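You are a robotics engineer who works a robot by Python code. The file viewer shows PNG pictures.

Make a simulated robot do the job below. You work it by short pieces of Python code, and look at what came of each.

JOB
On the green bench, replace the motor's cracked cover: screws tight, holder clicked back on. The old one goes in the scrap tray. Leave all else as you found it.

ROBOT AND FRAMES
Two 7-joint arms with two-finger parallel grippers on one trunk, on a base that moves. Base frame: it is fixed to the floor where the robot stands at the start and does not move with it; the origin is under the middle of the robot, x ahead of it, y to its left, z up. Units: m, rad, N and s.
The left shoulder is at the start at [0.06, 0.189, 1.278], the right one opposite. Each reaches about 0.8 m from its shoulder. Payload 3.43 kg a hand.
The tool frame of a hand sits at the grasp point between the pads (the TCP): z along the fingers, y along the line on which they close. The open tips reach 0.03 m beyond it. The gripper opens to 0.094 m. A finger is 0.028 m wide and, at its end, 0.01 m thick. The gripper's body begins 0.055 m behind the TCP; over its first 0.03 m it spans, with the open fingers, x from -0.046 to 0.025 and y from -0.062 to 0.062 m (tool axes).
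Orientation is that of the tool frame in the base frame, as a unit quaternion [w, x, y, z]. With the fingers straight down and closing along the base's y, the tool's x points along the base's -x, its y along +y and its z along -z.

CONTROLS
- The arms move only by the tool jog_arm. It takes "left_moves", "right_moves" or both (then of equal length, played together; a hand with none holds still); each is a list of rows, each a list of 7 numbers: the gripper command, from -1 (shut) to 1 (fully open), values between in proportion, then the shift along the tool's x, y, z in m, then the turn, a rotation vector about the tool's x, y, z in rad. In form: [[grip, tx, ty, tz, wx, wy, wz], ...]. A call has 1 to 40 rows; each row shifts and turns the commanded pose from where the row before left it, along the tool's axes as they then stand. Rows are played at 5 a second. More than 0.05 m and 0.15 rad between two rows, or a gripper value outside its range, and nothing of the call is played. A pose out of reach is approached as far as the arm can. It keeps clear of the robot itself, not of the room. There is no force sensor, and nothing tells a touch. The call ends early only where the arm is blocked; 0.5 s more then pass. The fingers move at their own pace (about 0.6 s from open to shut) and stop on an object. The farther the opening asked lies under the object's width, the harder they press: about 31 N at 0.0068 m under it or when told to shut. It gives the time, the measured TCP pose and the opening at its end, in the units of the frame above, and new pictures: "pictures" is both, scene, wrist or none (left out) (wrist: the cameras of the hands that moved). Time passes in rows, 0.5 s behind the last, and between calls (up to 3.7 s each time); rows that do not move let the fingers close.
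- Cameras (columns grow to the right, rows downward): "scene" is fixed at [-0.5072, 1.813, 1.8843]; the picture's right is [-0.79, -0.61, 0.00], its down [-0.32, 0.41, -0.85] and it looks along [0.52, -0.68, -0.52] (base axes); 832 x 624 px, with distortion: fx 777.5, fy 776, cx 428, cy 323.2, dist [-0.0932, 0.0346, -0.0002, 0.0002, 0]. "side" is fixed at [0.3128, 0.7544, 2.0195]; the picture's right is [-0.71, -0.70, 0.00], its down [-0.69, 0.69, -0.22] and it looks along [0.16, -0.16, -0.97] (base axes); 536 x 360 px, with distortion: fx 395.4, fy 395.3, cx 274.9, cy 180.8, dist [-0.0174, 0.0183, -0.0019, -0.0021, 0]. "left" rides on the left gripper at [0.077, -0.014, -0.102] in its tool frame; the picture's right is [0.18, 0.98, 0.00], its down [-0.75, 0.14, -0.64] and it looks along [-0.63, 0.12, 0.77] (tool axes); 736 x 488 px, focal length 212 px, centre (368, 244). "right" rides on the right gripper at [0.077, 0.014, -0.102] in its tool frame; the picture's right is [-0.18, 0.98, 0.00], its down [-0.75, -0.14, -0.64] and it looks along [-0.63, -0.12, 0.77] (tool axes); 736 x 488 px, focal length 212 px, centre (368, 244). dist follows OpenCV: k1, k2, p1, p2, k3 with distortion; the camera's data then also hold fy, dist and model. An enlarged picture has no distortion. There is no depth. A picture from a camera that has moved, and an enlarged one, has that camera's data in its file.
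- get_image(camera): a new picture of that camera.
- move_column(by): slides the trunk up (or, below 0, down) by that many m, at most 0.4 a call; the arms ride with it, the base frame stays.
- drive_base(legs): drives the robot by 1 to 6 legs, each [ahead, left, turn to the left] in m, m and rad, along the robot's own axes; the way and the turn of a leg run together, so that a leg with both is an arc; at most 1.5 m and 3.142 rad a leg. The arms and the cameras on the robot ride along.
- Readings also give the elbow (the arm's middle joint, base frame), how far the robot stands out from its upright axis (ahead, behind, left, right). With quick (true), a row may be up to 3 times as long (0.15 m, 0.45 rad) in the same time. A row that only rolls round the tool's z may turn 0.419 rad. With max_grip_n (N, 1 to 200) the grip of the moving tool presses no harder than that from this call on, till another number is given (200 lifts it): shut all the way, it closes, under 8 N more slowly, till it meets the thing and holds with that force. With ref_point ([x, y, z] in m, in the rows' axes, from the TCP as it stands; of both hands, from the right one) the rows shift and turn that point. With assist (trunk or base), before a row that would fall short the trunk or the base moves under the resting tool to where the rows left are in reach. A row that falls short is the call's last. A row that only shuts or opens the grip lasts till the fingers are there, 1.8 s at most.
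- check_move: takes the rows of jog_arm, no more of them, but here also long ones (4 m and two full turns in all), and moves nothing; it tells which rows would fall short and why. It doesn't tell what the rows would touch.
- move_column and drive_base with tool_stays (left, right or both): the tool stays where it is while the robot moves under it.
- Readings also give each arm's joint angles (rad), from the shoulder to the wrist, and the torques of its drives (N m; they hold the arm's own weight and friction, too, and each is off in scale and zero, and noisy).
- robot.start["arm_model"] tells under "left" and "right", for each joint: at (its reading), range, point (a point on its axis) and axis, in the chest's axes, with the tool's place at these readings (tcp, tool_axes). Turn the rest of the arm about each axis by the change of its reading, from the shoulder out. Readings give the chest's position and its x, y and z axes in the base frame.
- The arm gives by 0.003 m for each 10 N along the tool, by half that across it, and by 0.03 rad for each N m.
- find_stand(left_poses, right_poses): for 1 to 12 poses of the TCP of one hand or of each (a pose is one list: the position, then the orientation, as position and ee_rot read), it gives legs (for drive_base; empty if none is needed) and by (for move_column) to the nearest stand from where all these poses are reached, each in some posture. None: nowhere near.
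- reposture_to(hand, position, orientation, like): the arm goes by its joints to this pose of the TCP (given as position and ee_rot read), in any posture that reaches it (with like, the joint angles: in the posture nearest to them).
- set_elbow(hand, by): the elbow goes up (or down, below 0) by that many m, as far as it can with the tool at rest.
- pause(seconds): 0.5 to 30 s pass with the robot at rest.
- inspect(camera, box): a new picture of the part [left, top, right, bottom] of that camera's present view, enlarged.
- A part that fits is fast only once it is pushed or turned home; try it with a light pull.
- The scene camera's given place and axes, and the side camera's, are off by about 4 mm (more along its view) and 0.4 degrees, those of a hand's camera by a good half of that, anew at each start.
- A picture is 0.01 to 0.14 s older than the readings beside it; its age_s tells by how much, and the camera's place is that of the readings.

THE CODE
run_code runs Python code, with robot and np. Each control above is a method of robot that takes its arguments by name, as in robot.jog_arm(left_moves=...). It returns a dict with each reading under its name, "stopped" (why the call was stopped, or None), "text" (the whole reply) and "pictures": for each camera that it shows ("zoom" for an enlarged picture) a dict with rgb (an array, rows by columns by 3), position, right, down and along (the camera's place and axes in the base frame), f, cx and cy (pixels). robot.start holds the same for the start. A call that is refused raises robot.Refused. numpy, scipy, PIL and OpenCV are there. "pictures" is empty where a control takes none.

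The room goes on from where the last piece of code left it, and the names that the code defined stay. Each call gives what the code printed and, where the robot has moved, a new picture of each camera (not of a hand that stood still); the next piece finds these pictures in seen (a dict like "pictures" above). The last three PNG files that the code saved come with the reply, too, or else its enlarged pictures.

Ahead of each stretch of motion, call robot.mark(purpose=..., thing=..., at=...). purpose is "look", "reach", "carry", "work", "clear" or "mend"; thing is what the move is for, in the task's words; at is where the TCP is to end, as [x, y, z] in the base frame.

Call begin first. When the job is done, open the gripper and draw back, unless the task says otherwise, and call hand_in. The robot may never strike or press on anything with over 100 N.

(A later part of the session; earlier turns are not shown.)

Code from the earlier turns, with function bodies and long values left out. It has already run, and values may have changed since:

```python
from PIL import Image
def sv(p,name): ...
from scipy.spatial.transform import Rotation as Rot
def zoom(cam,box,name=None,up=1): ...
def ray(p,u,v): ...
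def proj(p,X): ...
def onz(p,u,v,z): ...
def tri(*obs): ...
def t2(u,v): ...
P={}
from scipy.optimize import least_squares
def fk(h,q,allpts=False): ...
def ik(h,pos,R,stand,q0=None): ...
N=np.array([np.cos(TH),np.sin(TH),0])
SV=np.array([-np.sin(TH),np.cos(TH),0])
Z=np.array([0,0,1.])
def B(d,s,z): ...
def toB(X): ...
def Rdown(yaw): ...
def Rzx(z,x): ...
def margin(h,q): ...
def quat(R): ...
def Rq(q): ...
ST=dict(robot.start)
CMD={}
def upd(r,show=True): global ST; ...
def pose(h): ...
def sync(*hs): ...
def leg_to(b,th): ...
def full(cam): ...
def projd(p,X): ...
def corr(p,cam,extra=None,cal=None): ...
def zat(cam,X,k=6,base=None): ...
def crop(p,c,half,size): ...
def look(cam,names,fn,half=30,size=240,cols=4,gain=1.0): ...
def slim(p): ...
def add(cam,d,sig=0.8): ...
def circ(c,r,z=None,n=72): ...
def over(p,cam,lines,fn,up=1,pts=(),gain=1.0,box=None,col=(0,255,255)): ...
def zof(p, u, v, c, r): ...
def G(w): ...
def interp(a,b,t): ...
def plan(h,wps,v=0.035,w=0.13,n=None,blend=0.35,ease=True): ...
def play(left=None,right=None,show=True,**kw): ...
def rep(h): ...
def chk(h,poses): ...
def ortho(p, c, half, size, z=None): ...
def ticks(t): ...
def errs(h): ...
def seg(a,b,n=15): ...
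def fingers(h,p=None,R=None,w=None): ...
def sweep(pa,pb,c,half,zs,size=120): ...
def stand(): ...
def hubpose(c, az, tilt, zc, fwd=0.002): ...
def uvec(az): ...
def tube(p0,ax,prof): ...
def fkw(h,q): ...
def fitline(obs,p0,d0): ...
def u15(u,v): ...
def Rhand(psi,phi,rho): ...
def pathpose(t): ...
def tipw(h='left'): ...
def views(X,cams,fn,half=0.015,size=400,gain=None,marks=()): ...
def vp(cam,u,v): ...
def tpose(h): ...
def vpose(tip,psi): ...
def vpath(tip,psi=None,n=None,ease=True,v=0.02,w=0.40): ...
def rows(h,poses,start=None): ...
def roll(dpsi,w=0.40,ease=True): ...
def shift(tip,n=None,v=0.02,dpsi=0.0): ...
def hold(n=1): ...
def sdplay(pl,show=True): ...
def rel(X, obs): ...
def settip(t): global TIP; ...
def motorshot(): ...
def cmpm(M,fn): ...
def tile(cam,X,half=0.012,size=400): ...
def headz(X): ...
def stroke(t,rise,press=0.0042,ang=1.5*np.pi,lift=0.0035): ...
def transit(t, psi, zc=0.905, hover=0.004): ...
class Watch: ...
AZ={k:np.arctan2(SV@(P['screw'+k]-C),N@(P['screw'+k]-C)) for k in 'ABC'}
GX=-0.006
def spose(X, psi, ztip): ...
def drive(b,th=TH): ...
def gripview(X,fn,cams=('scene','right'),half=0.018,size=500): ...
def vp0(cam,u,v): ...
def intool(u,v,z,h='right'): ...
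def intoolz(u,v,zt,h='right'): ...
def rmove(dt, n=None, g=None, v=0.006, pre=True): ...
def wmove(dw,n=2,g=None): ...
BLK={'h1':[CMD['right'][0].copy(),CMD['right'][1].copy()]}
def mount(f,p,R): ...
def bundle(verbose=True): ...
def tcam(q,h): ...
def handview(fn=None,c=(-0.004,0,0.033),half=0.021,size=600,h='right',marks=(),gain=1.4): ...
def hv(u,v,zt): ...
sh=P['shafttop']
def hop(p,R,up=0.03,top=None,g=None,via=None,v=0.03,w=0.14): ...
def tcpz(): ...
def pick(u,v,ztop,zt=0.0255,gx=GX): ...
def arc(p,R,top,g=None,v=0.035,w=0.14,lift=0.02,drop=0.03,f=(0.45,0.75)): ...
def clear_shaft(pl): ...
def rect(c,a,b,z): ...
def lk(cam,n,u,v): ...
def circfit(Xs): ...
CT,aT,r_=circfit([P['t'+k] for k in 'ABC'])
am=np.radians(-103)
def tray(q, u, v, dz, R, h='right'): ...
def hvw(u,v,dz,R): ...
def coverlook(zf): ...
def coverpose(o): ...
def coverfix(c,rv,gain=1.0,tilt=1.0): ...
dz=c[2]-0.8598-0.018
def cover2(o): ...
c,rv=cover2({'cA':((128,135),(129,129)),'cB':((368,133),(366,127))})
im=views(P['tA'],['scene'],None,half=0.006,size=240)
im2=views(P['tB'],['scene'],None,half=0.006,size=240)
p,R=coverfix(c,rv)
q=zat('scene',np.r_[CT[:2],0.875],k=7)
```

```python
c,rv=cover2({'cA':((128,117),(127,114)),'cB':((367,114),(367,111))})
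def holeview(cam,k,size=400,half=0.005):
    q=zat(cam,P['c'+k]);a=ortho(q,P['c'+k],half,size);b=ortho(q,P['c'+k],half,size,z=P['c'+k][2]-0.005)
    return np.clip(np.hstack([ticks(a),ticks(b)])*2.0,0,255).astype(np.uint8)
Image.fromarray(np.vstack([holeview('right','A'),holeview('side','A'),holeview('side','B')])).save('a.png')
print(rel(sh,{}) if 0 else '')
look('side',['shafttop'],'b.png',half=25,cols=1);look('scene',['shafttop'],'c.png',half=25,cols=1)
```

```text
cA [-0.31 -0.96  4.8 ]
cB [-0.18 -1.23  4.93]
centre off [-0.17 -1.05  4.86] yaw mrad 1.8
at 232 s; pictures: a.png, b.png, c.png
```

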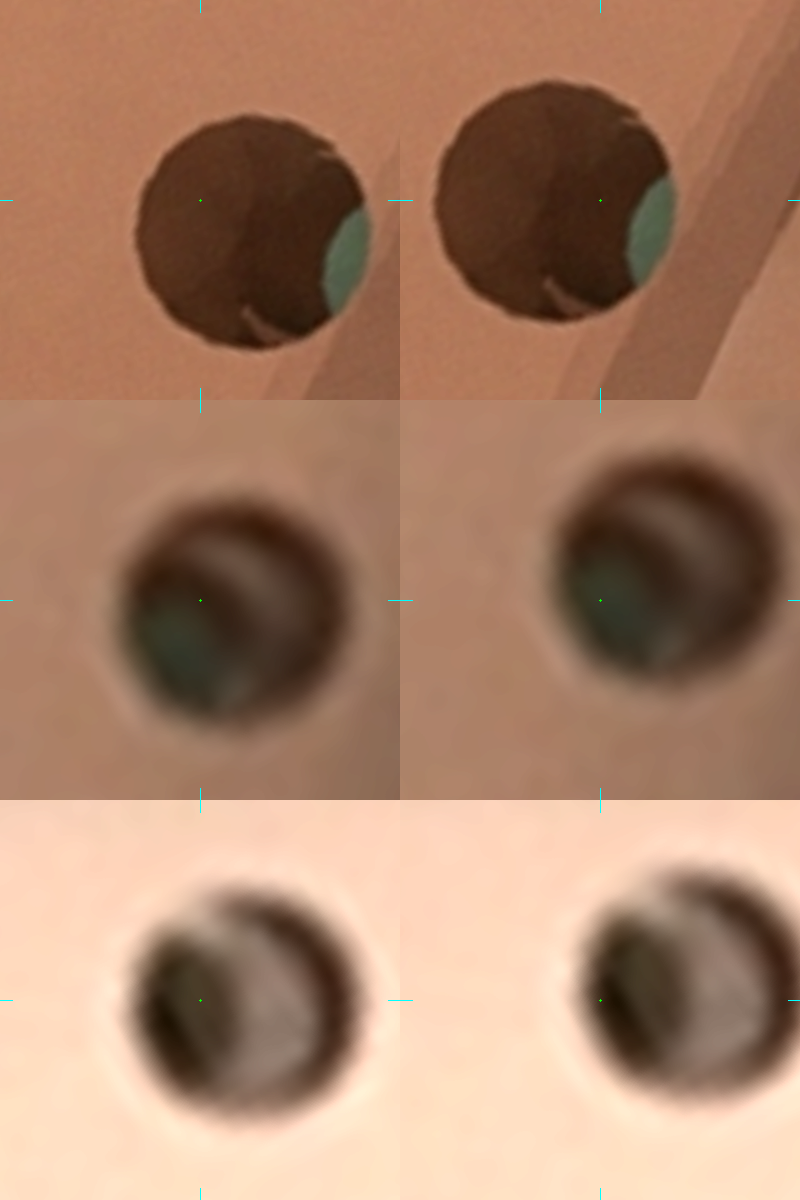

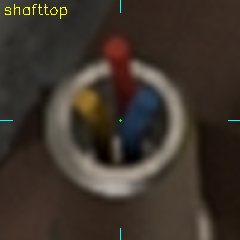

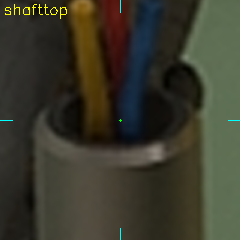

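```python
robot.mark(purpose='work',thing='new cover: line its holes up with the threads',at=list(CMD['right'][0]))
p0=CMD['right'][0].copy();p,R=coverfix(c,rv)
play(right=[[p0+Z*0.0016,CMD['right'][1],-1.0],[p+Z*0.0016,R,-1.0],[p+Z*0.0016,R,-1.0],[p+Z*0.0005,R,-1.0]])
look('scene',['cA','cB'],None if 0 else 'a.png',half=20,cols=2);look('side',['cA','cB'],'b.png',half=20,cols=2)
Image.fromarray(np.vstack([holeview('right','A',300),holeview('side','A',300),holeview('side','B',300)])).save('c.png')
```

```text
t 233.5 right B [ 0.1968 -0.0005  0.9199] err(mm) [-1.  -3.3  1.3] rot [-3.  4.  1.] w 0.0484 q [0.04 0.82 1.11 1.13 1.62 0.62 0.16] tq [0.01, -10.59, -5.63, -2.59, 0.21, 0.7, 0.02]
at 234 s; pictures: scene, side, a.png, b.png, c.png
```

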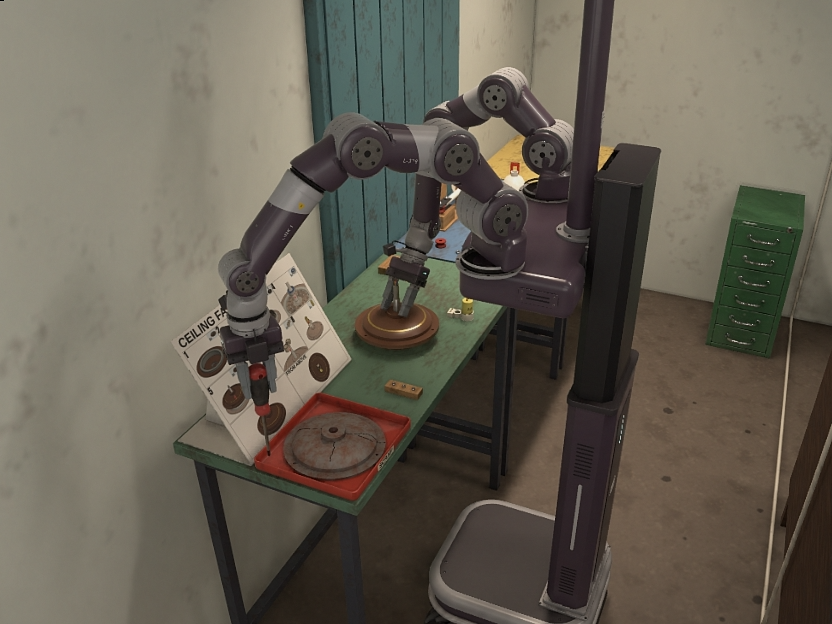

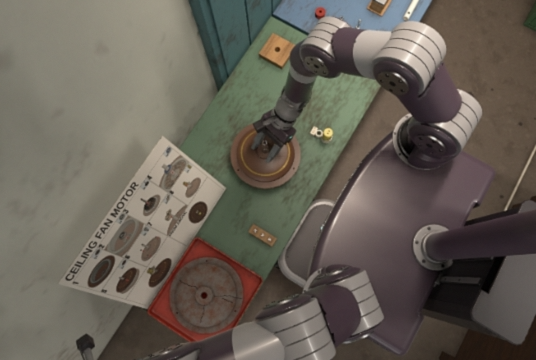

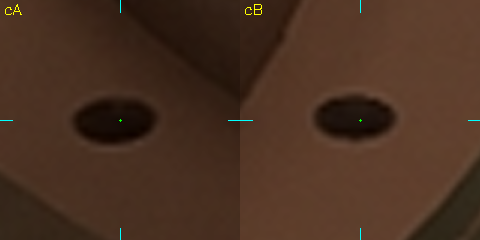

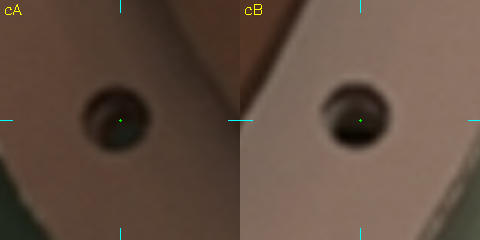

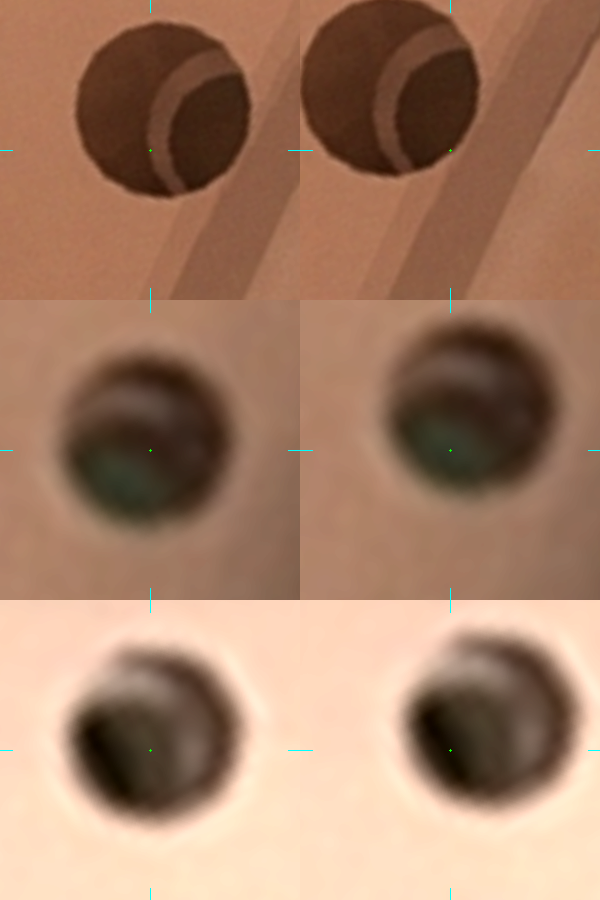

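```python
c,rv=cover2({'cA':((114,120),(115,119)),'cB':((354,117),(356,116))})
robot.mark(purpose='clear',thing='new cover',at=list(CMD['right'][0]+Z*0.1))
play(right=[[CMD['right'][0],CMD['right'][1],G(0.062)]])
look('scene',['cA','cB'],'a.png',half=20,cols=2);look('side',['cA','cB'],'b.png',half=20,cols=2)
Image.fromarray(np.vstack([holeview('right','A',300),holeview('side','A',300),holeview('side','B',300)])).save('c.png')
```

```text
cA [0.35 0.15 4.98]
cB [ 0.43 -0.09  5.07]
centre off [0.45 0.07 5.02] yaw mrad 1.4
t 234.1 right B [ 0.1965 -0.001   0.9197] err(mm) [-1.3 -3.8  1.1] rot [-4.  5.  2.] w 0.062 q [0.04 0.82 1.11 1.13 1.62 0.62 0.16] tq [-0.23, -9.56, -4.92, -2.22, 0.09, 0.54, 0.15]
at 234 s; pictures: scene, right, side, a.png, b.png, c.png
```

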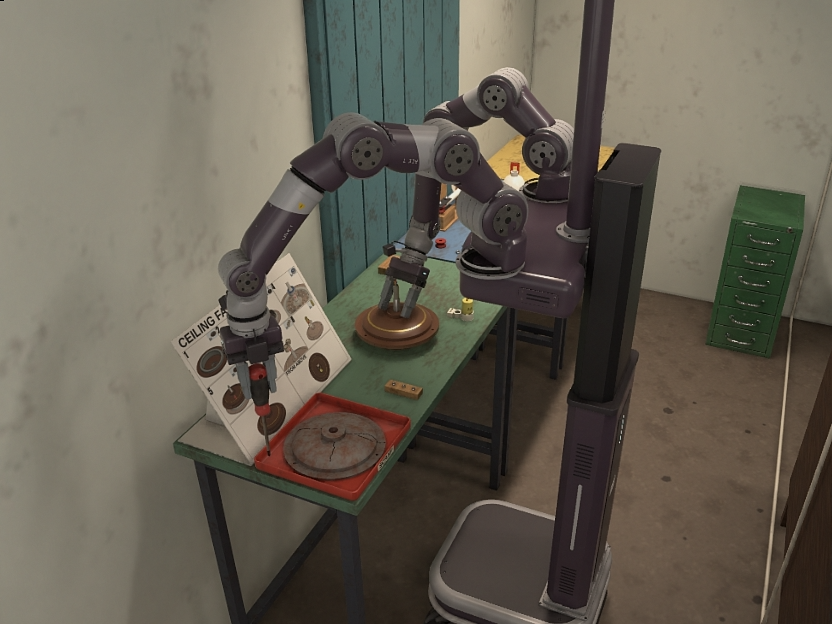

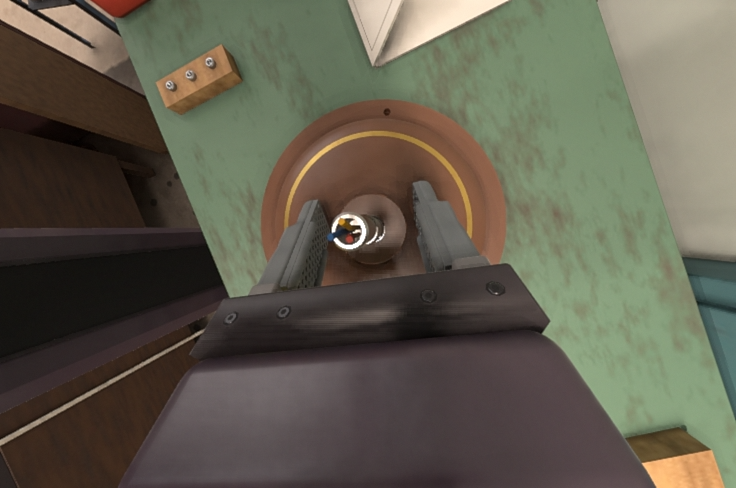

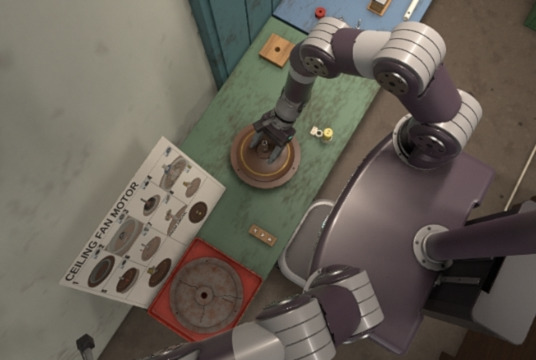

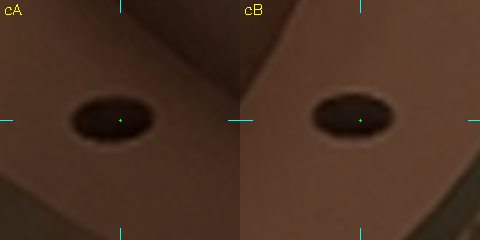

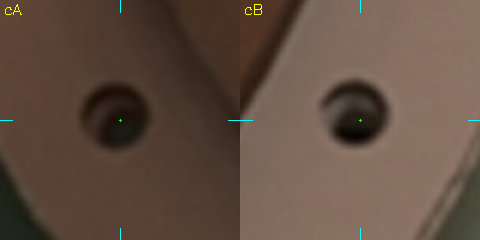

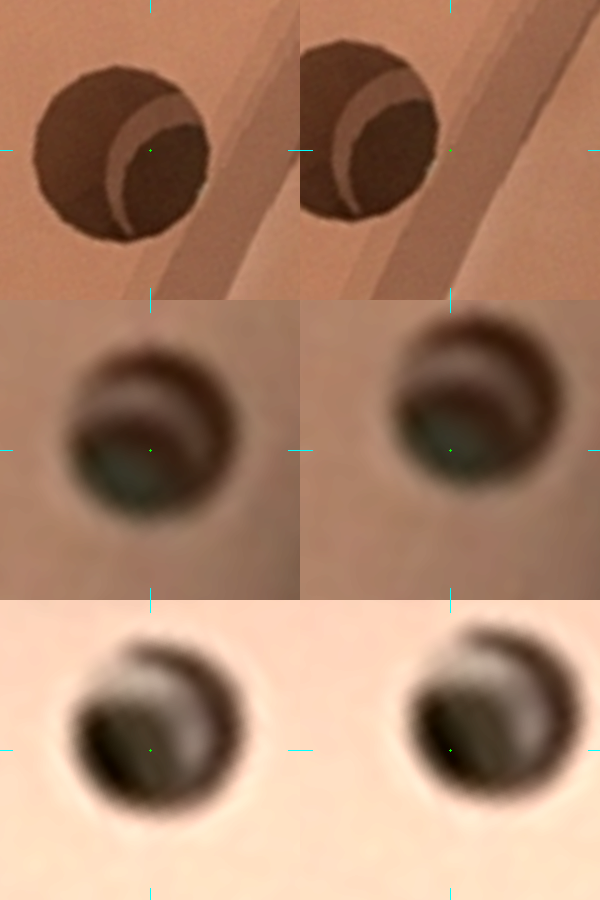

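```python
for n,a_,b_ in [('cA',(112,119),(114,116)),('cB',(352,115),(355,113))]:
    P[n],e=tri(lk('scene',n,*a_),lk('side',n,*b_));print(n,toB(P[n]),np.round((toB(P[n])-toB(P['t'+n[1]]))*1000,2))
P['cC']=P['tC']+(P['cA']-P['tA']+P['cB']-P['tB'])/2
RO=N*0.002+SV*0.0018-Z*0.002
p,R=spose(P['h1'],np.pi/2,P['h1'][2]+0.011);p=p+RO
a=CMD['right'];u=uvec(am)
pl=plan('right',[(a[0]+Z*0.025+u*0.004,),(a[0]+Z*0.135+u*0.004,),(B(0.14,0.12,1.03),R,G(0.015)),(p+Z*0.05,),(p,)],v=0.035,blend=0.35)
print([np.round(toB(x[0]),3).tolist() for x in pl]);chk('right',pl)
robot.mark(purpose='reach',thing='first screw in the block',at=list(p-Z*0.011))
play(right=pl,max_grip_n=15)
handview('a.png');look('side',['cA','cB','cC','shafttop'],'b.png',half=20)
```

```text
cA [0.2411 0.0895 0.8597] [ 0.6  -0.03  4.89]
cB [ 0.1006 -0.002   0.8599] [ 0.65 -0.26  5.08]
[[0.197, 0.001, 0.93], [0.197, -0.001, 0.953], [0.197, -0.001, 0.987], [0.197, -0.001, 1.021], [0.189, 0.016, 1.045], [0.178, 0.039, 1.046], [0.168, 0.061, 1.041], [0.157, 0.085, 1.037], [0.144, 0.112, 1.026], [0.134, 0.139, 1.009], [0.125, 0.163, 0.986], [0.117, 0.186, 0.963], [0.109, 0.209, 0.939], [0.104, 0.224, 0.909], [0.104, 0.225, 0.886], [0.104, 0.225, 0.875]]
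every row is in reach
t 238.0 right B [0.1009 0.2211 0.8753] err(mm) [-2.8 -3.5  0.7] rot [-2.  4.  2.] w 0.015 q [-0.93  1.51 -0.15  1.59  0.02  0.19  2.48] tq [0.13, -12.38, -5.98, -2.53, 0.1, -0.05, 0.08]
at 238 s; pictures: scene, right, side, a.png, b.png
```

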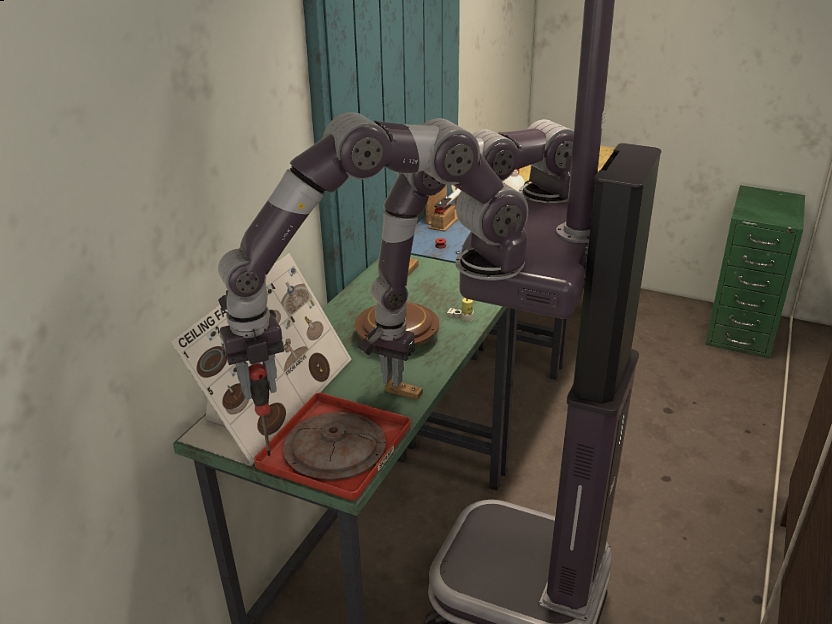

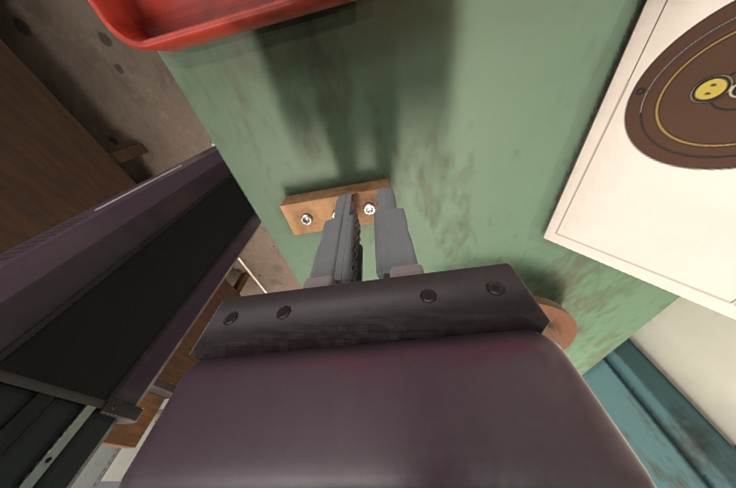

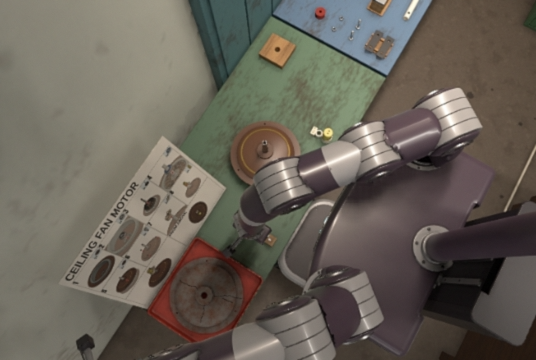

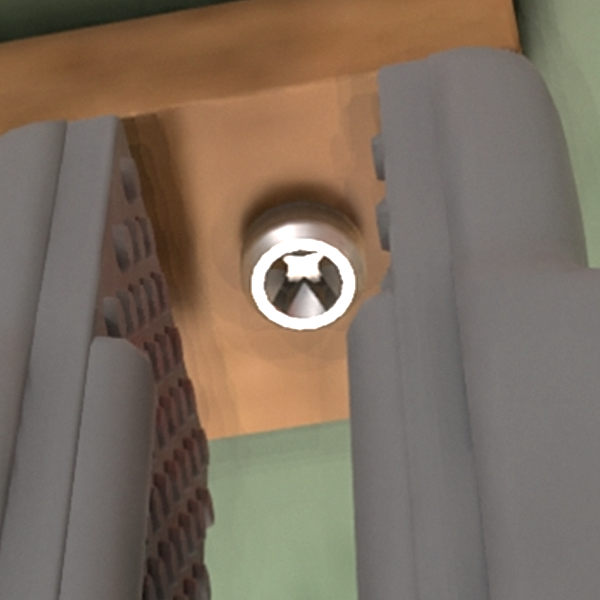

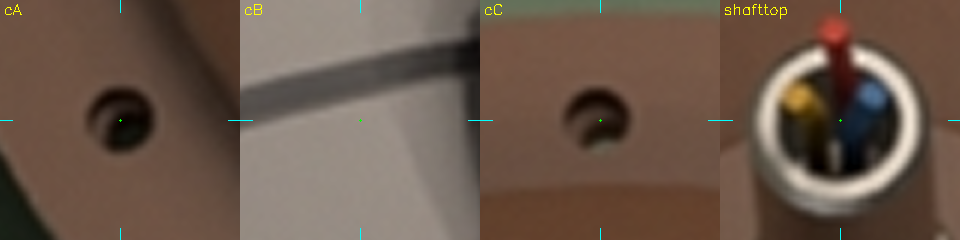

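```python
P['cC']=onz(*lk('side','cC',597,120),0.8598)
pick(303,285,P['h1'][2]+0.0039,zt=0.0261);im1=handview()
pa,Ra=spose(P['cA'],AZ['A'],0.8598+0.014)
robot.mark(purpose='carry',thing='first screw into the new cover',at=list(pa-Z*0.011))
p=CMD['right'][0]
play(right=[[p+Z*z,CMD['right'][1],-1.0] for z in (0.004,0.010,0.02)]);im2=handview()
Image.fromarray(np.hstack([im1,im2])).save('a.png')
```

```text
screw in tool [-4.8512  0.1161 36.3184]
t 239.6 right B [0.1017 0.2235 0.8668] err(mm) [-2.1 -2.1  2.5] rot [-2.  4.  0.] w 0.008 q [-0.93  1.54 -0.15  1.55  0.02  0.2   2.48] tq [-0.24, -12.33, -6.48, -2.76, 0.07, 0.08, 0.18]
t 240.8 right B [0.1002 0.2227 0.8858] err(mm) [-3.5 -2.9  1.5] rot [-2.  4.  0.] w 0.008 q [-0.93  1.48 -0.14  1.61  0.02  0.2   2.48] tq [-0.34, -11.95, -6.49, -2.59, 0.02, 0.03, 0.2]
at 241 s; pictures: scene, right, side, a.png
```

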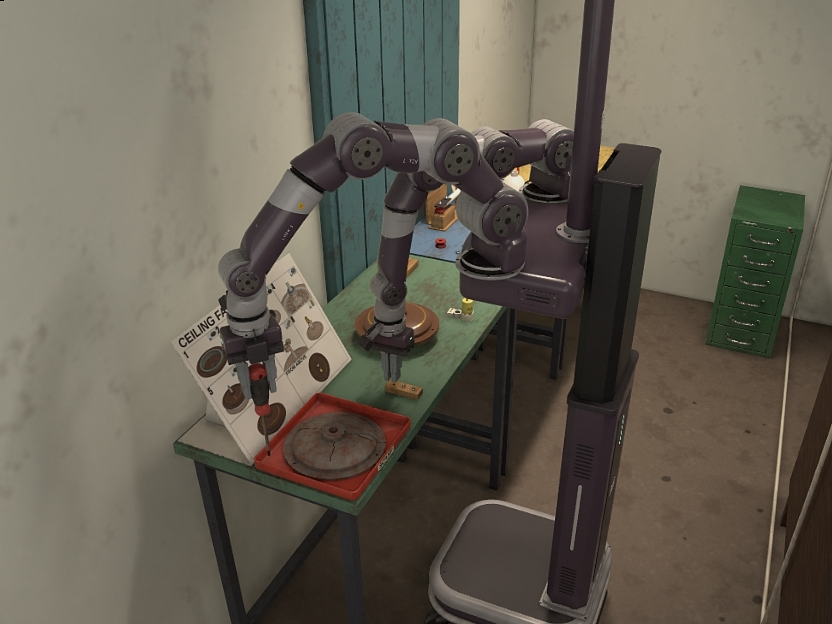

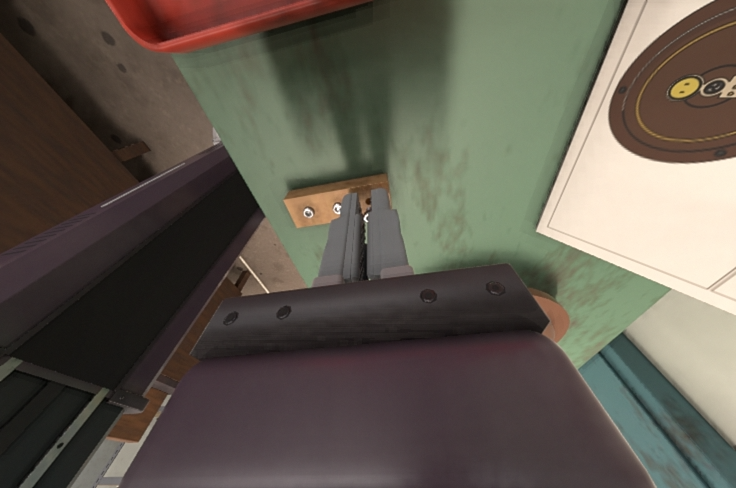

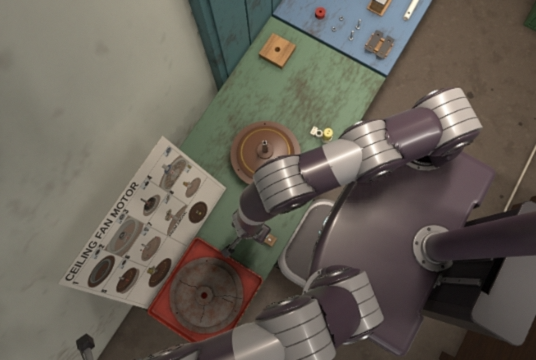

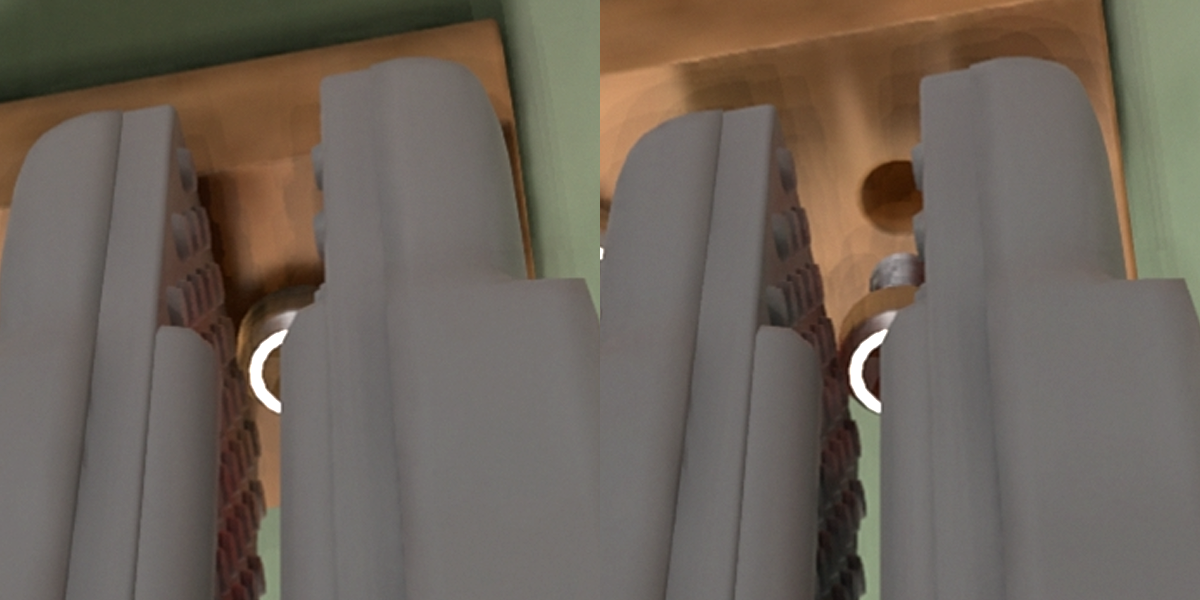

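```python
RO=N*0.0024+SV*0.0022-Z*0.0018
pl=plan('right',[(np.r_[CMD['right'][0][:2],0.925],),(pa+RO+Z*0.025,Ra),(pa+RO,)],v=0.03,blend=0.35)
print([np.round(toB(x[0]),3).tolist() for x in pl]);play(right=pl)
handview('a.png',c=(-0.006,0,0.04),half=0.012,gain=1.6);
```

```text
[[0.104, 0.226, 0.893], [0.104, 0.226, 0.912], [0.121, 0.21, 0.923], [0.141, 0.192, 0.925], [0.16, 0.175, 0.926], [0.18, 0.157, 0.926], [0.2, 0.139, 0.926], [0.22, 0.121, 0.926], [0.239, 0.103, 0.923], [0.246, 0.097, 0.911], [0.246, 0.097, 0.902]]
t 243.5 right B [0.2432 0.0955 0.9023] err(mm) [-3.  -1.5  0.3] rot [-2.  6.  3.] w 0.008 q [-0.48  1.46 -0.14  1.52  0.01  0.31  2.51] tq [0.17, -12.67, -7.03, -3.14, 0.01, -0.01, 0.17]
at 243 s; pictures: scene, right, side, a.png
```

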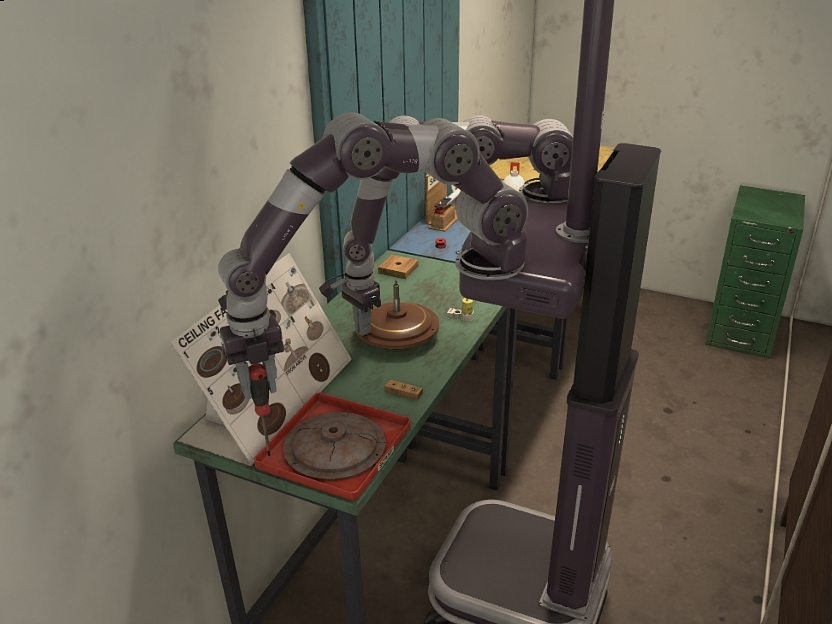

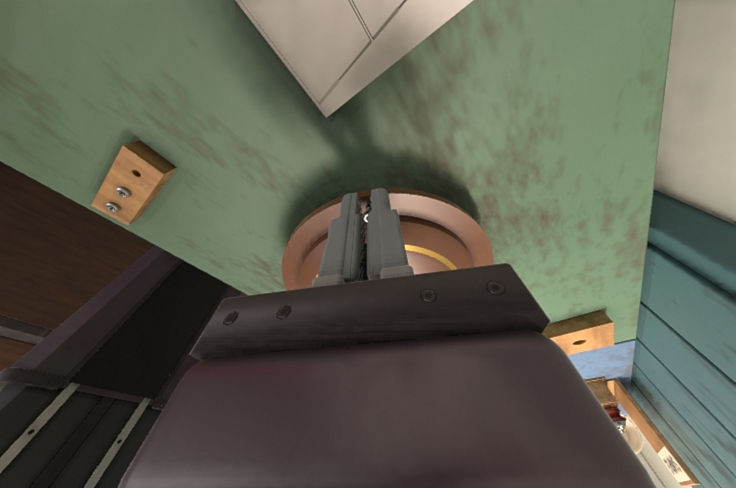

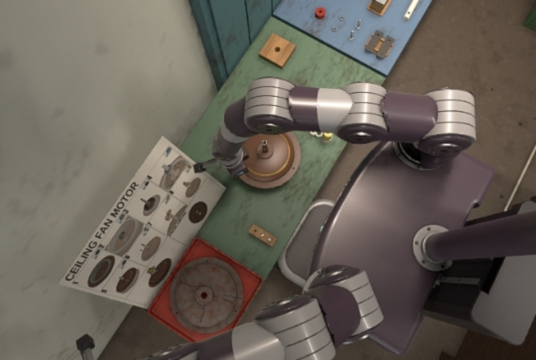

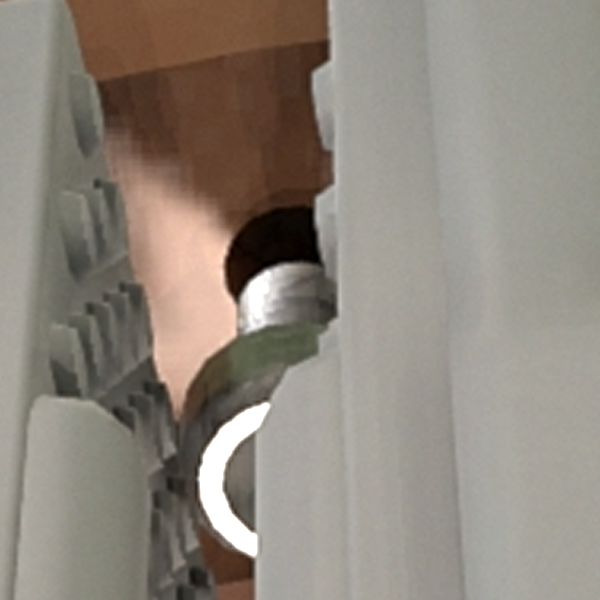

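```python
def fitc(pts,zt,r):
    X=np.array([hv(u,v,zt) for u,v in pts]);c0=X.mean(0)[:2]+np.array([-r*0.5,r*0.4])
    s=least_squares(lambda c:np.linalg.norm(X[:,:2]-c,axis=1)-r,c0,x_scale=0.001);print('circle',np.round(s.x*1000,2),'z',round(zt*1000,1),'res',np.round(s.fun*1000,2));return np.r_[s.x,zt]
h=fitc([(223,268),(240,232),(270,210),(305,205),(232,297)],0.903-0.8598,0.00295)
e=fitc([(240,305),(252,280),(275,266),(300,262),(325,267)],0.0382,0.00235)
hd=fitc([(198,482),(212,440),(240,412),(268,402),(215,528),(255,556)],0.0260,0.0036)
```

```text
circle [-6.48 -0.17] z 43.2 res [ 0.06 -0.06  0.    0.03 -0.01]
circle [-5.58  0.01] z 38.2 res [-0.02  0.03 -0.01 -0.01  0.01]
circle [-5.48 -0.21] z 26.0 res [-0.01 -0.04  0.05  0.01  0.01  0.03]
at 243 s; pictures: none, as the robot has not moved
```

```python
play(right=rmove(h-e-np.array([0,0,0.0012]),n=2))
handview('a.png',c=(-0.006,0,0.04),half=0.012,gain=1.6);
```

```text
t 244.3 right B [0.2447 0.0942 0.8987] err(mm) [-0.9 -2.2  0.5] rot [-2.  6.  3.] w 0.008 q [-0.48  1.47 -0.13  1.51  0.01  0.3   2.51] tq [-0.08, -12.92, -6.79, -2.96, 0.09, 0.01, 0.14]
at 244 s; pictures: scene, right, side, a.png
```

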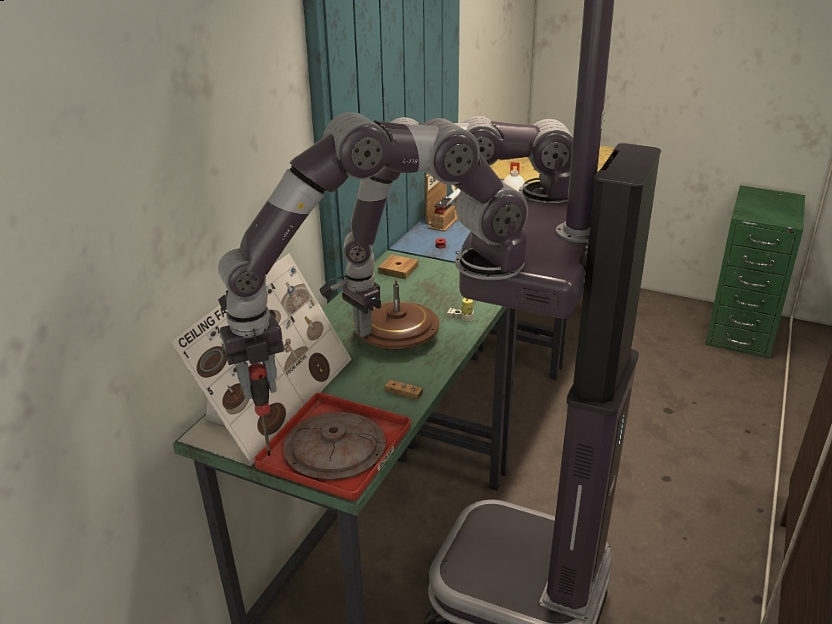

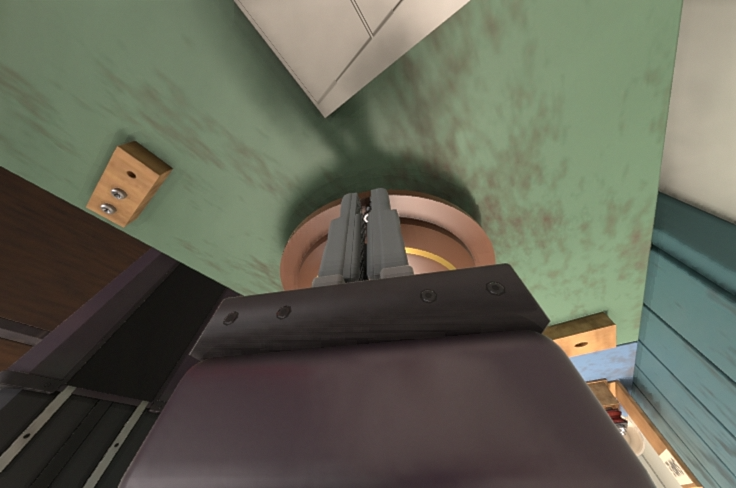

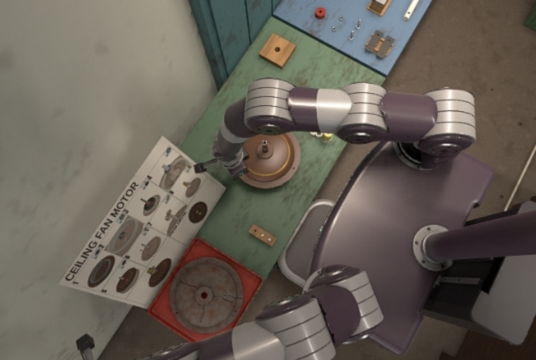

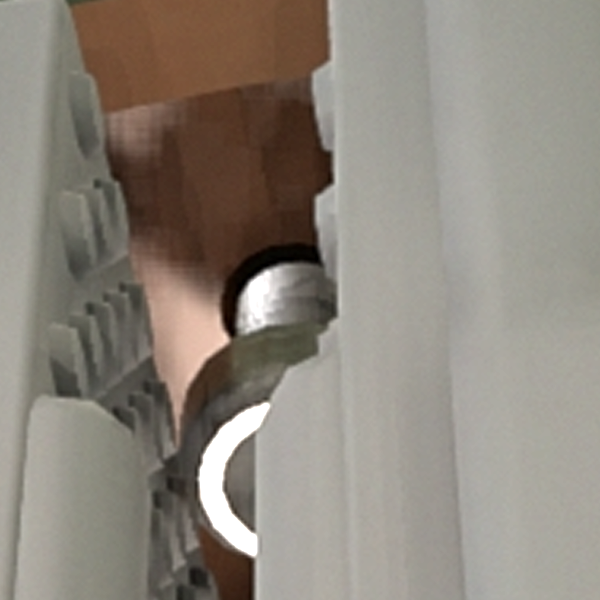

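```python
h=fitc([(222,305),(237,268),(270,247),(305,243),(228,335)],0.0393,0.00295)
d=(h-e)*np.array([0.7,0.7,0]);print(d*1000)
play(right=rmove(d+np.array([0,0,0.0053]),n=3))
handview('a.png',c=(-0.006,0,0.04),half=0.012,gain=1.6);
```

```text
circle [-5.95 -0.16] z 39.3 res [-0.02  0.   -0.01  0.01  0.02]
[-0.2563 -0.1139  0.    ]
t 245.2 right B [0.2431 0.0931 0.8922] err(mm) [-2.4 -3.1 -0.7] rot [-2.  6.  3.] w 0.0081 q [-0.48  1.48 -0.13  1.5   0.01  0.3   2.5 ] tq [-0.73, -12.0, -6.53, -3.29, 0.07, -0.07, 0.2]
at 245 s; pictures: scene, right, side, a.png
```

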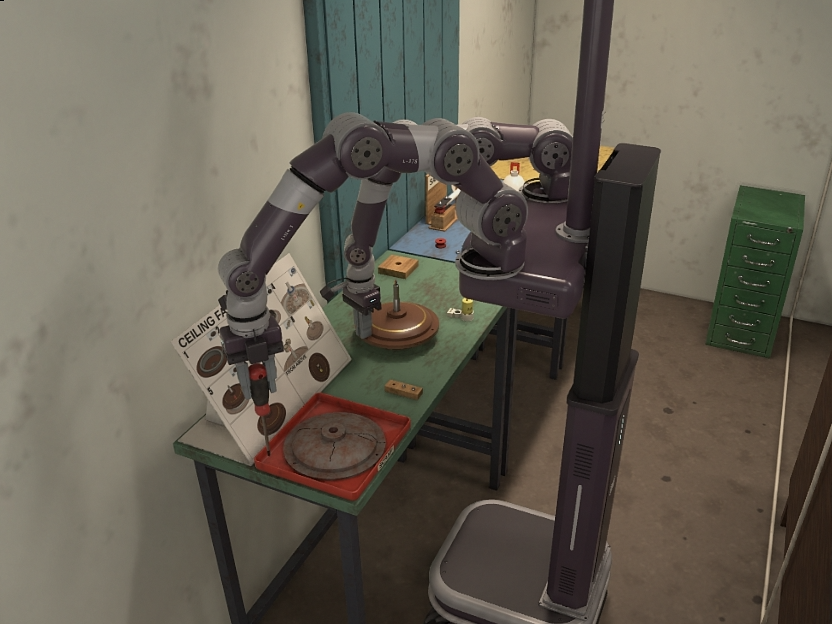

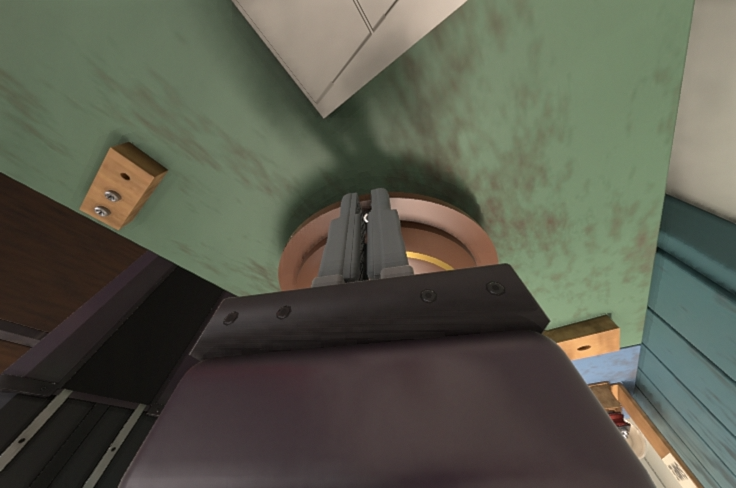

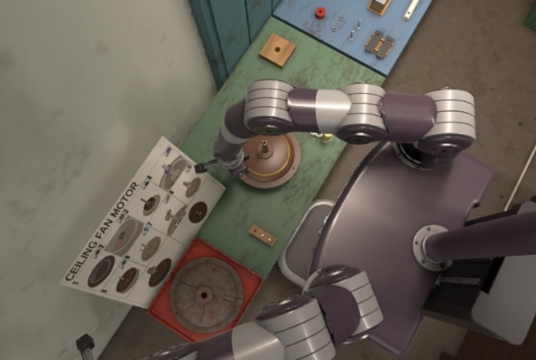

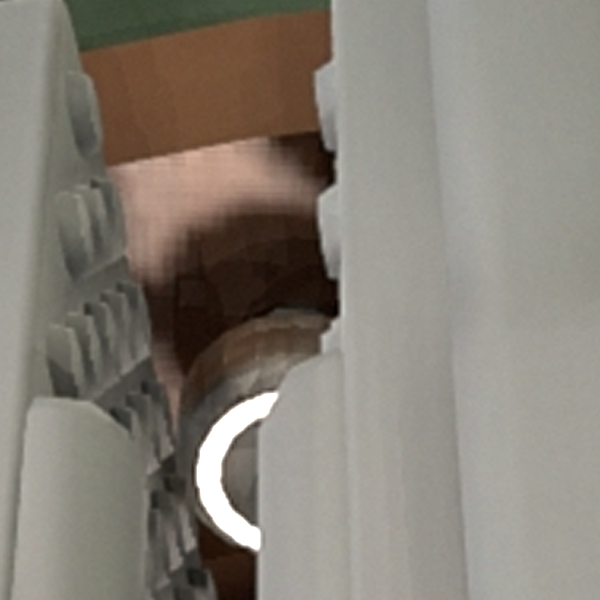

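```python
import inspect as I
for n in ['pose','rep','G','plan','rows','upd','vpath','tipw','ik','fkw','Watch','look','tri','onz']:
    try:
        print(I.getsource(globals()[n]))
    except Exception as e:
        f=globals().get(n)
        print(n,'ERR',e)
print(ST.keys());rep('right');rep('left');print(toB(CMD['right'][0]),CMD['right'][2],RO,GX)
print({k:toB(v) for k,v in P.items()});print(BLK)
```

```text
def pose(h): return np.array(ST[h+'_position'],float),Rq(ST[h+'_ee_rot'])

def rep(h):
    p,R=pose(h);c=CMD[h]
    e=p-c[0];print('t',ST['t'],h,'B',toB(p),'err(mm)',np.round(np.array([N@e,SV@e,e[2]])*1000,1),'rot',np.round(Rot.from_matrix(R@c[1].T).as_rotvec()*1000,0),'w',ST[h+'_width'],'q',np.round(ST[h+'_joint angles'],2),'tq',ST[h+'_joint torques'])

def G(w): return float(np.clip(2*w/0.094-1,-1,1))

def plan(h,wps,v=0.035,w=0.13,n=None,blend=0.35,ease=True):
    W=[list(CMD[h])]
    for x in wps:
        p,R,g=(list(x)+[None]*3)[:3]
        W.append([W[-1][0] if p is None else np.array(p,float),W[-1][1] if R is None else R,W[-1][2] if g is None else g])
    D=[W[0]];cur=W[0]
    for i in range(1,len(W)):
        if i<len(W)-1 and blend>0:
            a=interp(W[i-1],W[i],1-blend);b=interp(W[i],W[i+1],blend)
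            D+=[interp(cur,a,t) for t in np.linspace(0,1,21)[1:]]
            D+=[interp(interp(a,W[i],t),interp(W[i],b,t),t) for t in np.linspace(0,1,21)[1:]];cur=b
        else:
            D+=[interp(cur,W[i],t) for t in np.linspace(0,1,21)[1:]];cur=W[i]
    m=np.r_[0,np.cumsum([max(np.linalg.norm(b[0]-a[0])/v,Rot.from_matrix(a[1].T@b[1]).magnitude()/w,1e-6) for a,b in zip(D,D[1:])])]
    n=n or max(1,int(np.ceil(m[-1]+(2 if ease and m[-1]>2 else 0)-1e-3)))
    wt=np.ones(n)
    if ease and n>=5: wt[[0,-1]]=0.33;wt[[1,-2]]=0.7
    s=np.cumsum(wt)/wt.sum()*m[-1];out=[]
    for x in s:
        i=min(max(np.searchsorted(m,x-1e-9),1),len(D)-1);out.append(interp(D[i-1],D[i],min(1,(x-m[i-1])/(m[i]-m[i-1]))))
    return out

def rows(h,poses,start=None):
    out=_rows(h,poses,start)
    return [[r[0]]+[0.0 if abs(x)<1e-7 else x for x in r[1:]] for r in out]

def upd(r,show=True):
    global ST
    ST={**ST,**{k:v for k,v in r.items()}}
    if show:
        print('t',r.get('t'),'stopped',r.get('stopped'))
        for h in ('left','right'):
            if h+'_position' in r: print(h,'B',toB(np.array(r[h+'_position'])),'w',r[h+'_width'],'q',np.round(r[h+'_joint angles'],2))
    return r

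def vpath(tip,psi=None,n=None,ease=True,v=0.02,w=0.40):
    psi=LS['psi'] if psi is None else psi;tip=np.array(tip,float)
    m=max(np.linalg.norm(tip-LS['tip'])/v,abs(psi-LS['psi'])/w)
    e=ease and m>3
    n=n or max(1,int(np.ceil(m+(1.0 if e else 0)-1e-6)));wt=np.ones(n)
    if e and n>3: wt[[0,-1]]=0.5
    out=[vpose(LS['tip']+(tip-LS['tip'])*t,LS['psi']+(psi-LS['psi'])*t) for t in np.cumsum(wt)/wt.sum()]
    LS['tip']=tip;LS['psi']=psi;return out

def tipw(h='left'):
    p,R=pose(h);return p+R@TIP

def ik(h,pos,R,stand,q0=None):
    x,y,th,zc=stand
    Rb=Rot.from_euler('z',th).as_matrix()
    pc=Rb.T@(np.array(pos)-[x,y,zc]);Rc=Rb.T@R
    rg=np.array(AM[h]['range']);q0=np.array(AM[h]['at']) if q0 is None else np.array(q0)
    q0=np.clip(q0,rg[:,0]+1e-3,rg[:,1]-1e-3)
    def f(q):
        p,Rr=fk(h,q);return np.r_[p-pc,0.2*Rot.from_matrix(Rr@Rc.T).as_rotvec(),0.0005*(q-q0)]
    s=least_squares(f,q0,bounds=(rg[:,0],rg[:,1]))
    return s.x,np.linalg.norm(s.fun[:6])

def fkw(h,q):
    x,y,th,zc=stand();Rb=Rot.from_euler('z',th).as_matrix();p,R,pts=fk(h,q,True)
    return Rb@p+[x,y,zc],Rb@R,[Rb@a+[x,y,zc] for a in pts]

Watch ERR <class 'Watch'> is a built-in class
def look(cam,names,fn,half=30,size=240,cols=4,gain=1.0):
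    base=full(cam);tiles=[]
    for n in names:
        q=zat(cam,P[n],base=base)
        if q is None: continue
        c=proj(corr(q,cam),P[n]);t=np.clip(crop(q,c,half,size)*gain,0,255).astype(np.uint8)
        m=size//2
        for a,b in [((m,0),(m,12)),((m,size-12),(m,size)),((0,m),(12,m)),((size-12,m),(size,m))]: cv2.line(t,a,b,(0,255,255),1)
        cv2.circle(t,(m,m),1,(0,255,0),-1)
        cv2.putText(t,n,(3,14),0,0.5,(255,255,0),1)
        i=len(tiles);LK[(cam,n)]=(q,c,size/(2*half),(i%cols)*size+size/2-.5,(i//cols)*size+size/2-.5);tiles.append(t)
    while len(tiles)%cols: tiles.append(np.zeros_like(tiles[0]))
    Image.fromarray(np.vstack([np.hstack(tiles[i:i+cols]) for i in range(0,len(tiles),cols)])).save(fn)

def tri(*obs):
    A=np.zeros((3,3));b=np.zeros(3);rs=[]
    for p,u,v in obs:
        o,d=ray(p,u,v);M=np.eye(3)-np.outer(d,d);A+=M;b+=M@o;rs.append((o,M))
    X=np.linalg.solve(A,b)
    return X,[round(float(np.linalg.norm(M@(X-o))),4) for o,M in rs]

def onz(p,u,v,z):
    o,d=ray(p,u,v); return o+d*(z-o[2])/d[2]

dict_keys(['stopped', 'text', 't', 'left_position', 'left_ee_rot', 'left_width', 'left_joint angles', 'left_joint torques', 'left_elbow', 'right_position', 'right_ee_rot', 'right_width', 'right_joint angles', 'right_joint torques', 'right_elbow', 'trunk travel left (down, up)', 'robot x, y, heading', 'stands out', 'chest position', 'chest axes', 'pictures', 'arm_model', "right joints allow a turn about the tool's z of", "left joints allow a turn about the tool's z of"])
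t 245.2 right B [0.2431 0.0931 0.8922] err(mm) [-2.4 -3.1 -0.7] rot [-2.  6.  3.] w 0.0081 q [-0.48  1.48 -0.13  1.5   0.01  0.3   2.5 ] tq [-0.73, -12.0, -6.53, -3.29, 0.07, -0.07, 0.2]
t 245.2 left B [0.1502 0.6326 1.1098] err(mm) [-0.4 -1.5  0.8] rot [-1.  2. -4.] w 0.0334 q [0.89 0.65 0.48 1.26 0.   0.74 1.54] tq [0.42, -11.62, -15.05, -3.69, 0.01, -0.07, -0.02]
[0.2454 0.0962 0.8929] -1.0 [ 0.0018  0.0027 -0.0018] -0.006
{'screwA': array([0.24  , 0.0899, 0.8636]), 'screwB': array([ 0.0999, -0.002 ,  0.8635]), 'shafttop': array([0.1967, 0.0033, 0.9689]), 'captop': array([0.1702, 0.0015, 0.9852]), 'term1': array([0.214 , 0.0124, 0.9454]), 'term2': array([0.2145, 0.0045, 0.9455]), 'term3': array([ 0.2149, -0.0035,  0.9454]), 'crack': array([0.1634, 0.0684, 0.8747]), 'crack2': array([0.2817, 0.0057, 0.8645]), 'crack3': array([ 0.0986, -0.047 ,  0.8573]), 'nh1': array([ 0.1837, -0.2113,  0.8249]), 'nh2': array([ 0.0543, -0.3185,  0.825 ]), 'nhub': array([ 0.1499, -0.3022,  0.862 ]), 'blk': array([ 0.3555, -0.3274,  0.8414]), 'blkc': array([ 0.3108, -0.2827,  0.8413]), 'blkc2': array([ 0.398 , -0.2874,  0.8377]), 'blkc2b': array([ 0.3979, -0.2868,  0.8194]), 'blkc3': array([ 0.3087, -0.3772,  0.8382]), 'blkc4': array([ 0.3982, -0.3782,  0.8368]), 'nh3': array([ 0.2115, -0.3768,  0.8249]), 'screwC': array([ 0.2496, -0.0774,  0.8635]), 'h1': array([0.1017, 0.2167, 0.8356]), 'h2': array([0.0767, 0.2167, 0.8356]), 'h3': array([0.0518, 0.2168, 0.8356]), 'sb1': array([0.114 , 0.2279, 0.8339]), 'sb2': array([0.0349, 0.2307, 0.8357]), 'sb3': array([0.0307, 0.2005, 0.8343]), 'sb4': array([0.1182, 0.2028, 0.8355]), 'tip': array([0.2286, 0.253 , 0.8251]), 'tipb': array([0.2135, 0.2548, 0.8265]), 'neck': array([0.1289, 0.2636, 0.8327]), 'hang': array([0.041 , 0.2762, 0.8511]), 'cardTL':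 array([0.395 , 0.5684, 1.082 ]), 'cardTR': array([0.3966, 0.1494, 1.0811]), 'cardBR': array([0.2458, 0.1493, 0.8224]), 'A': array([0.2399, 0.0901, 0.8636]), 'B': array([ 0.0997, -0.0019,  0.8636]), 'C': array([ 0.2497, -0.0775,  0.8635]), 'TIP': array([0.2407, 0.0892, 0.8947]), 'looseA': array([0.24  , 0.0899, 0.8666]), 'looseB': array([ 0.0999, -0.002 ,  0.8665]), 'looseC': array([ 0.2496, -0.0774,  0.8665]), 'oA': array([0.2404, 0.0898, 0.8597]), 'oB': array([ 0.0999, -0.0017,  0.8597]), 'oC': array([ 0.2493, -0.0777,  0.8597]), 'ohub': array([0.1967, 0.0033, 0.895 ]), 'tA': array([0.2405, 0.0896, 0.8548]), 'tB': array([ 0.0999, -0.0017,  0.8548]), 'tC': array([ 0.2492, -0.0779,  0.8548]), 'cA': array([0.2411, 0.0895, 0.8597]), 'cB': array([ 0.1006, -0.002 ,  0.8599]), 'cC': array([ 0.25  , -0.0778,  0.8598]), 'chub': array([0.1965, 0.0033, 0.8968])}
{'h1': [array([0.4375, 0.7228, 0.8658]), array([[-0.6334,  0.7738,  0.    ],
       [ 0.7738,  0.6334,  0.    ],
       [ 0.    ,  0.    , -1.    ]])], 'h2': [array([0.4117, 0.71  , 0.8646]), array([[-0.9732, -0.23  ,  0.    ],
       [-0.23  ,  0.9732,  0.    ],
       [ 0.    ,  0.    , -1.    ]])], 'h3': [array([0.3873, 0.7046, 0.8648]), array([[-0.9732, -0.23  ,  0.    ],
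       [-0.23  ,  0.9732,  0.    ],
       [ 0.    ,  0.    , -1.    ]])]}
at 245 s; pictures: none, as the robot has not moved
```

```python
p,R,g=CMD['right']
robot.mark(purpose='clear',thing='screw in cover hole A',at=[float(x) for x in p+Z*0.012])
play(right=[[p,R,G(0.016)],[p+Z*0.004,R,G(0.016)],[p+Z*0.012,R,G(0.016)]])
handview('a.png',c=(-0.006,0,0.04),half=0.016,gain=1.6)
views(P['looseA'],['scene','side'],'b.png',marks=[P['looseA']])
```

```text
t 246.4 right B [0.2421 0.0938 0.9058] err(mm) [-3.4 -2.4  0.9] rot [-2.  6.  3.] w 0.016 q [-0.48  1.44 -0.13  1.53  0.01  0.3   2.51] tq [-0.05, -12.5, -6.9, -3.47, 0.11, 0.14, 0.09]
at 246 s; pictures: scene, right, side, a.png, b.png
```

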